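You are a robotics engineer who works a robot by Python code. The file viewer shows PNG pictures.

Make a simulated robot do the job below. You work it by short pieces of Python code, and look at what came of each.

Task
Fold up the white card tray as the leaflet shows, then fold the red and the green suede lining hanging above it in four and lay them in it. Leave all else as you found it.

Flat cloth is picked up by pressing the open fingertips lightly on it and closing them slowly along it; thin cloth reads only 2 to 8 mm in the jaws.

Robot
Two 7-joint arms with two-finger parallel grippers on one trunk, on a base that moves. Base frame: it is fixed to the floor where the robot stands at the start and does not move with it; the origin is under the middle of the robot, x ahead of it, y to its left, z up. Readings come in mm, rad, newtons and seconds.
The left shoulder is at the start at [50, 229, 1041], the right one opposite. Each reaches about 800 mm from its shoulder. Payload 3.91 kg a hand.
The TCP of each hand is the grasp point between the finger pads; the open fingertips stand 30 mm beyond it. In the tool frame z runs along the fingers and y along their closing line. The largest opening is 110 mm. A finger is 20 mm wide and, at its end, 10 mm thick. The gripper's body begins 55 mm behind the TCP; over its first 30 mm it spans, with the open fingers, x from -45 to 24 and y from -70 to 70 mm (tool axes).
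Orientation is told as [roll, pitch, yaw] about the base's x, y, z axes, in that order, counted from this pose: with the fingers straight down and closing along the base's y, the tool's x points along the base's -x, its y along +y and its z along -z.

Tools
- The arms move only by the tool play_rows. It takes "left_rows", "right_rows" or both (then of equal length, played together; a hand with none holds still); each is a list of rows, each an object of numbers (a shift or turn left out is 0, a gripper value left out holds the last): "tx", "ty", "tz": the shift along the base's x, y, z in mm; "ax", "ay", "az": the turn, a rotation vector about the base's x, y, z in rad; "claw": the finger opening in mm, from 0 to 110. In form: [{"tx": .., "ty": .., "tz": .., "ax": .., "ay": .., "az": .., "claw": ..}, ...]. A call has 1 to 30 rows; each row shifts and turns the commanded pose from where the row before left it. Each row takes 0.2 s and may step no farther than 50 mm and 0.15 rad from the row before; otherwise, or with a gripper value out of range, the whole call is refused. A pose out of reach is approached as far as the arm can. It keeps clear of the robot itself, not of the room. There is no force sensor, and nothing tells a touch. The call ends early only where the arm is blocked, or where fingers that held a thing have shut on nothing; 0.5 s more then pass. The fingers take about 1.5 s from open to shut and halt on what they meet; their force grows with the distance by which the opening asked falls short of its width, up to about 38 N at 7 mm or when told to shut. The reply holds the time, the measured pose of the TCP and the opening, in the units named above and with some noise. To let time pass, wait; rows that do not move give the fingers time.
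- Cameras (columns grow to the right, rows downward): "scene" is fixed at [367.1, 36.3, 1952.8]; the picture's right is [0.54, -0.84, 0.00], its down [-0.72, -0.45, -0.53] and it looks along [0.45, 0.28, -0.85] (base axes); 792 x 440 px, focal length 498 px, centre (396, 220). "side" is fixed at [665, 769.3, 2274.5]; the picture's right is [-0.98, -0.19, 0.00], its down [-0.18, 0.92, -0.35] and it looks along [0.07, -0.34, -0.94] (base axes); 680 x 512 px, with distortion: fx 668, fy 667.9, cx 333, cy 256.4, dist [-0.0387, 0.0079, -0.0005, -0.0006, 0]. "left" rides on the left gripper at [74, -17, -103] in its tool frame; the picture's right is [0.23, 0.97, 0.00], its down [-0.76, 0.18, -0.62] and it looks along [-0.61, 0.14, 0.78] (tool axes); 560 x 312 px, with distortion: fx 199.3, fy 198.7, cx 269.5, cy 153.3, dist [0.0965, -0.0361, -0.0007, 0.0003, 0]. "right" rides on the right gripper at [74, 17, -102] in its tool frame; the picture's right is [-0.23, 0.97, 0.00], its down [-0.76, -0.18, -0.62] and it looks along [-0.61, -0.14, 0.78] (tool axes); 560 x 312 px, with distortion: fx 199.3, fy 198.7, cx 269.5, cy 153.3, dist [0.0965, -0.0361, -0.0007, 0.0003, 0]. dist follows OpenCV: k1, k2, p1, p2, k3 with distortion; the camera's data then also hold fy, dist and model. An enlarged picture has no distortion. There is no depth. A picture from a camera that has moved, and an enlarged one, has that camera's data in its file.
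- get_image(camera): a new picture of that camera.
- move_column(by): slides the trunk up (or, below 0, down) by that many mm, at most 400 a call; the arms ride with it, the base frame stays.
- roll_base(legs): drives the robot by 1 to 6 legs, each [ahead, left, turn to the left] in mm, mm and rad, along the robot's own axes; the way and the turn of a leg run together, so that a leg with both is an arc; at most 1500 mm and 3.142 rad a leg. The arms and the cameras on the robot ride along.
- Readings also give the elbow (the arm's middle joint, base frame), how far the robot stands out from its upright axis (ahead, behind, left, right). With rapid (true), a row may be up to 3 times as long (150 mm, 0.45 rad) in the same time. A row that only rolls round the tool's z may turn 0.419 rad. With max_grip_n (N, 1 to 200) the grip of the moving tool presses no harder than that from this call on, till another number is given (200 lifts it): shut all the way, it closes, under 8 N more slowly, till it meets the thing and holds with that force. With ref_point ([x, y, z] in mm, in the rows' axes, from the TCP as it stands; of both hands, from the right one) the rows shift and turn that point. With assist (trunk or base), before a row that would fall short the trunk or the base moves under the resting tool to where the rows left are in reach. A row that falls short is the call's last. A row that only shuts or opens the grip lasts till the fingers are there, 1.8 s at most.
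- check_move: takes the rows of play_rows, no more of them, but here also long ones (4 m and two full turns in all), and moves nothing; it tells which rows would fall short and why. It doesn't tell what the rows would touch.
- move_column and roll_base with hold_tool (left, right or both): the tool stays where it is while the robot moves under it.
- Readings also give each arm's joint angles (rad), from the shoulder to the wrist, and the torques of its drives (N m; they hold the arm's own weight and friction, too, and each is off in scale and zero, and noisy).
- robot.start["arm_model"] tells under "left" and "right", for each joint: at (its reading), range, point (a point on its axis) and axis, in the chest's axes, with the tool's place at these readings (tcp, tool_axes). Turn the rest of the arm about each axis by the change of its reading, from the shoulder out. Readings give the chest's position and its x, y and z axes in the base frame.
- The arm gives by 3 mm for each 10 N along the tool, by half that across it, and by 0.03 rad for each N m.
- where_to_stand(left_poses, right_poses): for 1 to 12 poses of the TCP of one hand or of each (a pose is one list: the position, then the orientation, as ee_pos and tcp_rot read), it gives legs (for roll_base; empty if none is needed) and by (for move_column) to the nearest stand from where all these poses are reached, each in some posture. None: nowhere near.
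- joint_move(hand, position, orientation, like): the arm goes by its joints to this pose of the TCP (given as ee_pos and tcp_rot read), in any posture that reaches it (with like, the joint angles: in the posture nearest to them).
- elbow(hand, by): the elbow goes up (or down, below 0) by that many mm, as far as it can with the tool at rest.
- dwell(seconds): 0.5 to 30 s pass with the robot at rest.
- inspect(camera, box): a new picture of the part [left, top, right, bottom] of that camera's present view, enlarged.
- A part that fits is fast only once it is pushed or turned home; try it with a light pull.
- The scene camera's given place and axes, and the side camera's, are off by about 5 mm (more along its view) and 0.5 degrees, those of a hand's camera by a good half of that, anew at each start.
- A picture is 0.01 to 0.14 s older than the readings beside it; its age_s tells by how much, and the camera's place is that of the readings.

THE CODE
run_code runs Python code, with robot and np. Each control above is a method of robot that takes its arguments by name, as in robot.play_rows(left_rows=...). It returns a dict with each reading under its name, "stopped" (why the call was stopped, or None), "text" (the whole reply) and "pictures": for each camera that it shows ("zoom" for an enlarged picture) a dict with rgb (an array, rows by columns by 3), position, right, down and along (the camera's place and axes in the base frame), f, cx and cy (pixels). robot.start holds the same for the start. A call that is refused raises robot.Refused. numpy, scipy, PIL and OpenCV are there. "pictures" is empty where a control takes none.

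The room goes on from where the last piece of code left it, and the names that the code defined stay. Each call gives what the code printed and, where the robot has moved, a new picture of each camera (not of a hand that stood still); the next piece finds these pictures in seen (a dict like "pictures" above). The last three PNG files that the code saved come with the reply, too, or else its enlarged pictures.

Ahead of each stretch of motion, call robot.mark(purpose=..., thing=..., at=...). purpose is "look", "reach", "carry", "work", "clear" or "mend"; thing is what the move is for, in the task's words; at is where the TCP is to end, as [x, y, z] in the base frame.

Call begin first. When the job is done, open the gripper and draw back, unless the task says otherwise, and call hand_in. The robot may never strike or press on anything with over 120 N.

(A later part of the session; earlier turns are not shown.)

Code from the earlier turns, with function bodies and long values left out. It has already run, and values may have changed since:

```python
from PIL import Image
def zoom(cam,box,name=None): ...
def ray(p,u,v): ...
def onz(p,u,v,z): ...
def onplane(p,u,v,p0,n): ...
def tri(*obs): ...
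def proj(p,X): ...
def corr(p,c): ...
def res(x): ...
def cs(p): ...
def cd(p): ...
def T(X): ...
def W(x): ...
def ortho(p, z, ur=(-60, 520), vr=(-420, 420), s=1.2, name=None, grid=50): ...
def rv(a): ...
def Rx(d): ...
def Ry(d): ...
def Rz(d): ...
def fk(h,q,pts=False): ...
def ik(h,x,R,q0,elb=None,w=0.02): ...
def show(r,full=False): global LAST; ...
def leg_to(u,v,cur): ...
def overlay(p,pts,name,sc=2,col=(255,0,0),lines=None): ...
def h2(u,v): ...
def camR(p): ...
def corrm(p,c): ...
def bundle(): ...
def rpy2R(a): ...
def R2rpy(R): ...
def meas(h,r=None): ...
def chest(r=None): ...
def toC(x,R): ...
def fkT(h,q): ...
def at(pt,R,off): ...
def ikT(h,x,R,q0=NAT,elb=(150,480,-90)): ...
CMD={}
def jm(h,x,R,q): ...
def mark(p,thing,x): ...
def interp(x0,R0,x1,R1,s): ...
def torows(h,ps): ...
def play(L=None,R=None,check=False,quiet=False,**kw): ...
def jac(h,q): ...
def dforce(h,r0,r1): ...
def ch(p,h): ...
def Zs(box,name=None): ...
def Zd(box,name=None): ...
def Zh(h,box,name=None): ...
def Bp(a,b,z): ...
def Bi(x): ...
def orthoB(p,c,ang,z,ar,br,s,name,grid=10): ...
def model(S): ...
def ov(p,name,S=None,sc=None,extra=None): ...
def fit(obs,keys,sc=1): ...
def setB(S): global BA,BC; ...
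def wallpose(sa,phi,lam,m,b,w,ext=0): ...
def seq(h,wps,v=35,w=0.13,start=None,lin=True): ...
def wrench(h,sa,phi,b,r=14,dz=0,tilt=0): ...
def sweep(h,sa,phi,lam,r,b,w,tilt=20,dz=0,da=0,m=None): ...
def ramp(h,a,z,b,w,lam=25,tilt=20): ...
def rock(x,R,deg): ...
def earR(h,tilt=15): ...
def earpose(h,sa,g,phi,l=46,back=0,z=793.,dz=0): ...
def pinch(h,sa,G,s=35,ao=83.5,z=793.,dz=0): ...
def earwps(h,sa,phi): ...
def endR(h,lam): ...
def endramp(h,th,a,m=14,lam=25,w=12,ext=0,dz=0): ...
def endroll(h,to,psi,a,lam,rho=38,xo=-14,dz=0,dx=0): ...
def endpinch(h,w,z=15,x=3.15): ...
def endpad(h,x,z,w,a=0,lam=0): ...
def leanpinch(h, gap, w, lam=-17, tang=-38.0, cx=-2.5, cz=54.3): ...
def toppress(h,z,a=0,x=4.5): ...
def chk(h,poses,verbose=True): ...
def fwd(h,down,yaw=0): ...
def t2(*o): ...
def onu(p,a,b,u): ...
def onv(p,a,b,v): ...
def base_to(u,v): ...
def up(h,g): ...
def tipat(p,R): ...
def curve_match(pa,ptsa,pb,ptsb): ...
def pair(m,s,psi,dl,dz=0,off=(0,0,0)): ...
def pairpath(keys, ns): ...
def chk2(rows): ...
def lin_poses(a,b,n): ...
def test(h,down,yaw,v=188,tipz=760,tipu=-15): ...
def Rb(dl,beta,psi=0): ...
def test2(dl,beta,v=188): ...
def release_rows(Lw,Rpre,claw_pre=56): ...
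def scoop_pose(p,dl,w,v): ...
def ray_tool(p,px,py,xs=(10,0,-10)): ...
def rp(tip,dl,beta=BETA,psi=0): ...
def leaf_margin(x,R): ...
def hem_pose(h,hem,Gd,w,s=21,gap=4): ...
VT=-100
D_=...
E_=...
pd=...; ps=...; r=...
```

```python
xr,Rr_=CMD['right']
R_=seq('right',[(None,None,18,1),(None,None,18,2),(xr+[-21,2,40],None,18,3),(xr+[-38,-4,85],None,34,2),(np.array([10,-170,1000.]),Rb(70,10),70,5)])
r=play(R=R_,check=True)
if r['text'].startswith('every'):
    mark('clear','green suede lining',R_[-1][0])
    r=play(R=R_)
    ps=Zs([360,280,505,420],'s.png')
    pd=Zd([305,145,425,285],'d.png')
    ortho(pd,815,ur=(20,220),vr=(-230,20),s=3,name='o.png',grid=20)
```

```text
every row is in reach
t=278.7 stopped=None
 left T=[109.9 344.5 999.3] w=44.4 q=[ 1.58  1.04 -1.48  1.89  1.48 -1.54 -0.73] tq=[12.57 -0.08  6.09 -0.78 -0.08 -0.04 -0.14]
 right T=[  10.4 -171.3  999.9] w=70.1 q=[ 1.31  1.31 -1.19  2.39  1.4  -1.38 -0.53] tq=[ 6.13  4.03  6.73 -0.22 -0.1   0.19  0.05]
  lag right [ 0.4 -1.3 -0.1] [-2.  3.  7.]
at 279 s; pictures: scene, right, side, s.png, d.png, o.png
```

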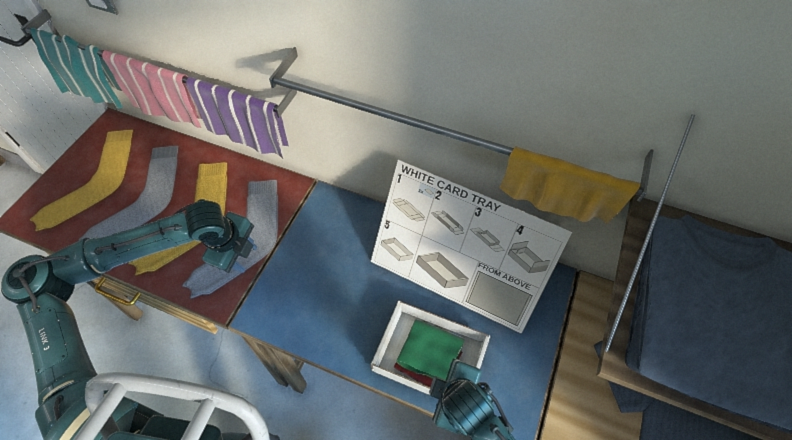

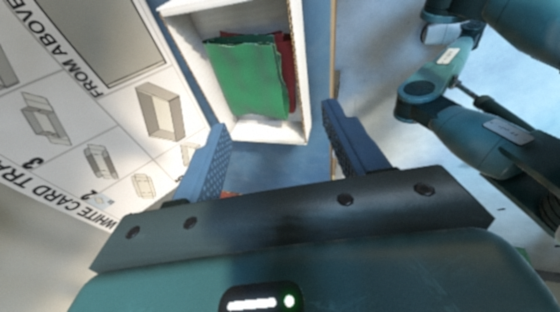

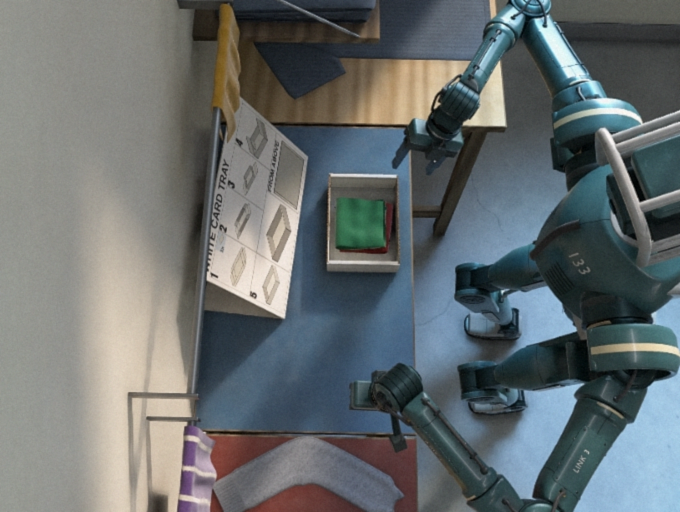

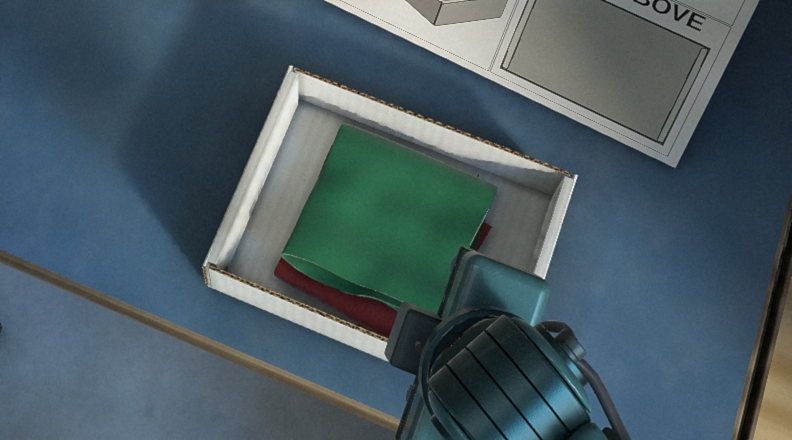

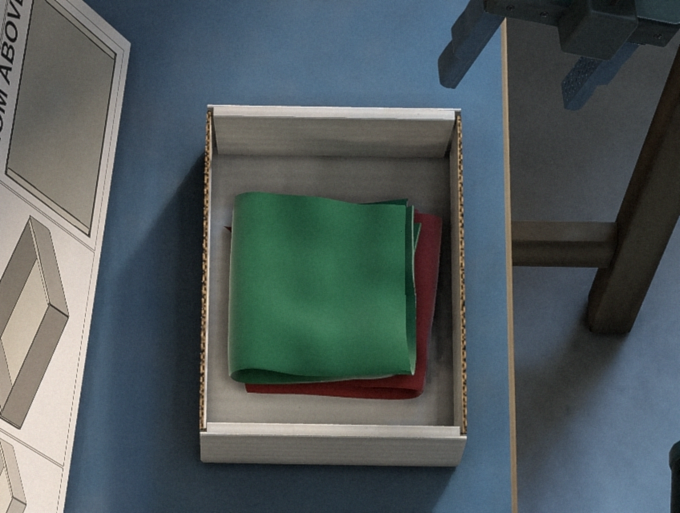

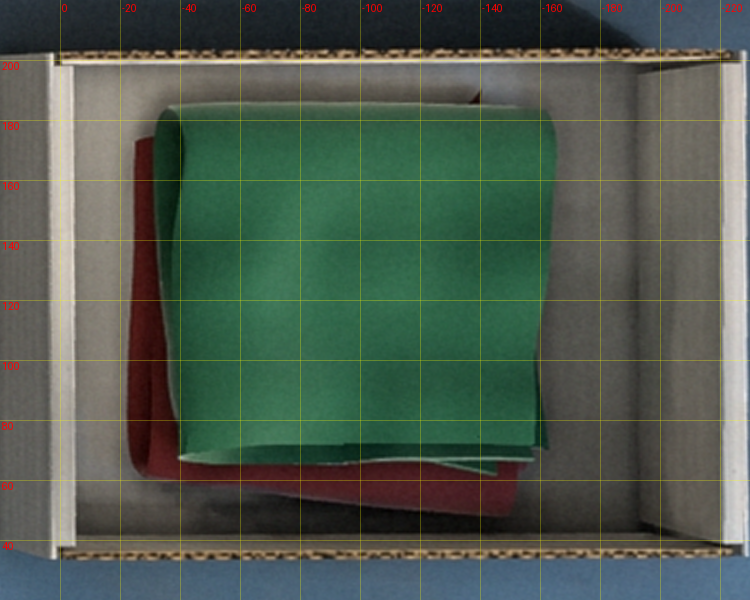

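```python
print('green near fold corner',t2((ps,283,255),(pd,415,374)))
print('green crease left',t2((ps,343,124),(pd,233,372)))
print('green crease right',t2((ps,496,188),(pd,238,194)))
pr=Zh('right',[150,0,330,150],'r.png')
for cam in ('scene','side'):
    a=robot.start['pictures'][cam]['rgb'];b=robot.get_image(camera=cam)['pictures'][cam]['rgb']
    Image.fromarray(np.concatenate([a,b],0 if cam=='scene' else 1)).save(cam+'_cmp.png')
```

```text
green near fold corner (array([ 67. , -36.8, 823.3]), [0.6, 0.6])
green crease left (array([182.1, -40.1, 810.5]), [0.0, 0.0])
green crease right (array([ 180.6, -165.5,  808.8]), [1.0, 1.0])
at 279 s; pictures: r.png, scene_cmp.png, side_cmp.png
```

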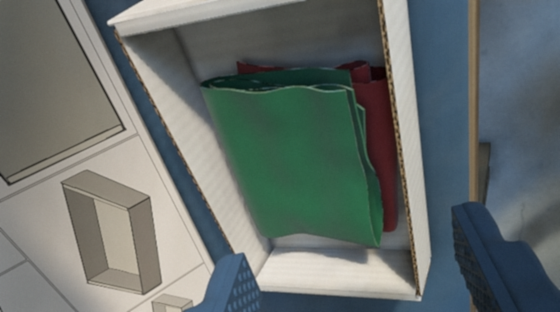

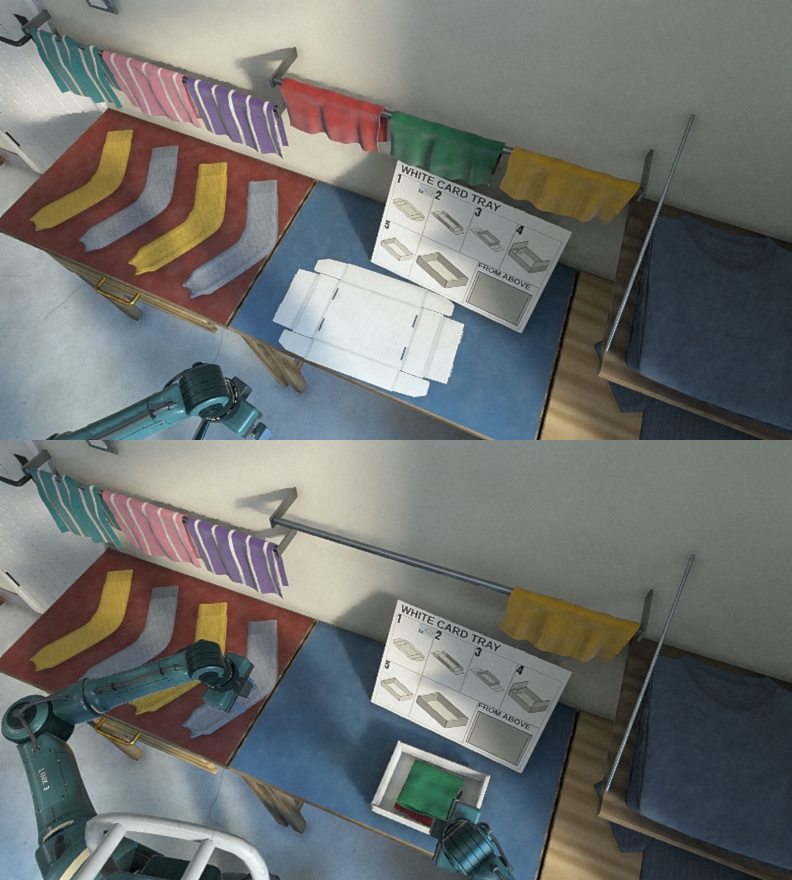

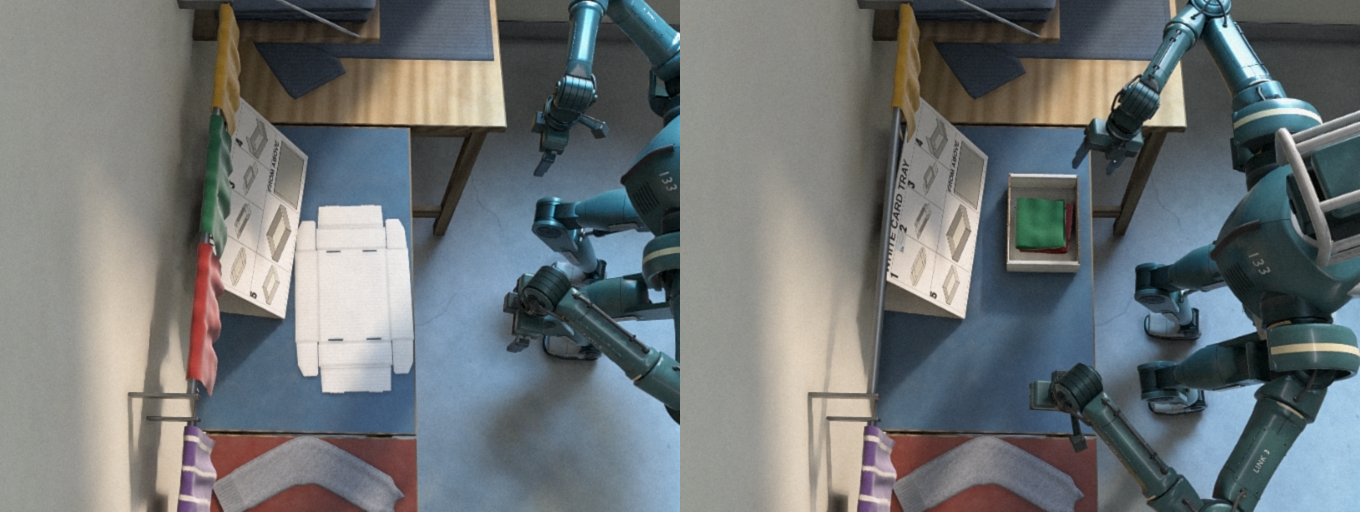

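```python
p0=cd(robot.start['pictures']['side'])
print('blank centre at start',T(onz(p0,355,295,782)).round())
a=Zd([318,165,408,210],'e1.png')
b=Zs([365,292,425,380],'e2.png')
c=Zh('right',[200,95,330,160],'e3.png')
```

```text
blank centre at start [135.  69. 782.]
at 279 s; pictures: e1.png, e2.png, e3.png
```

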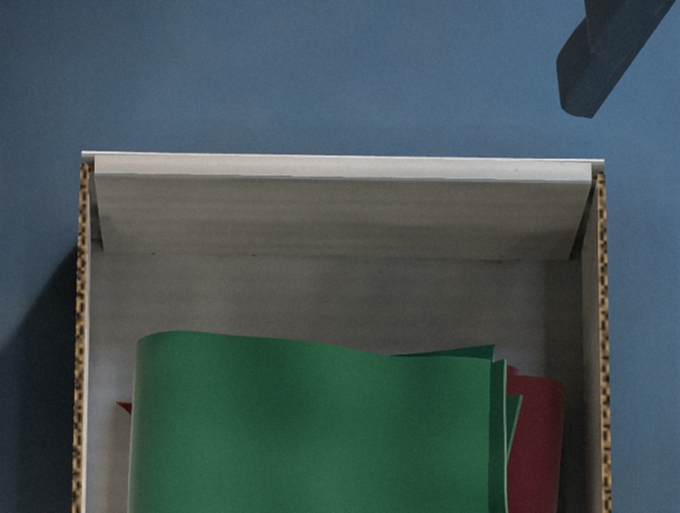

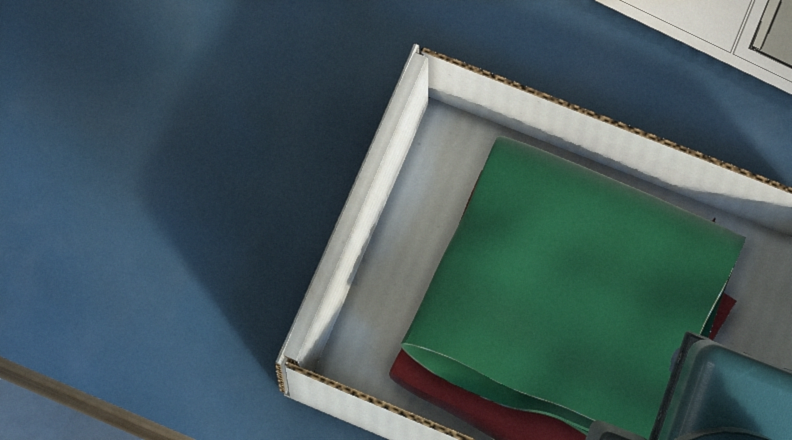

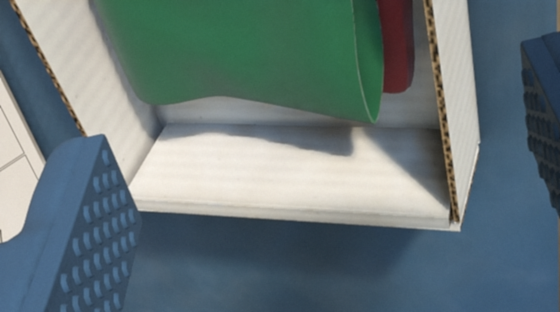

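Request:
hand_in()

```text
Handed in.
```

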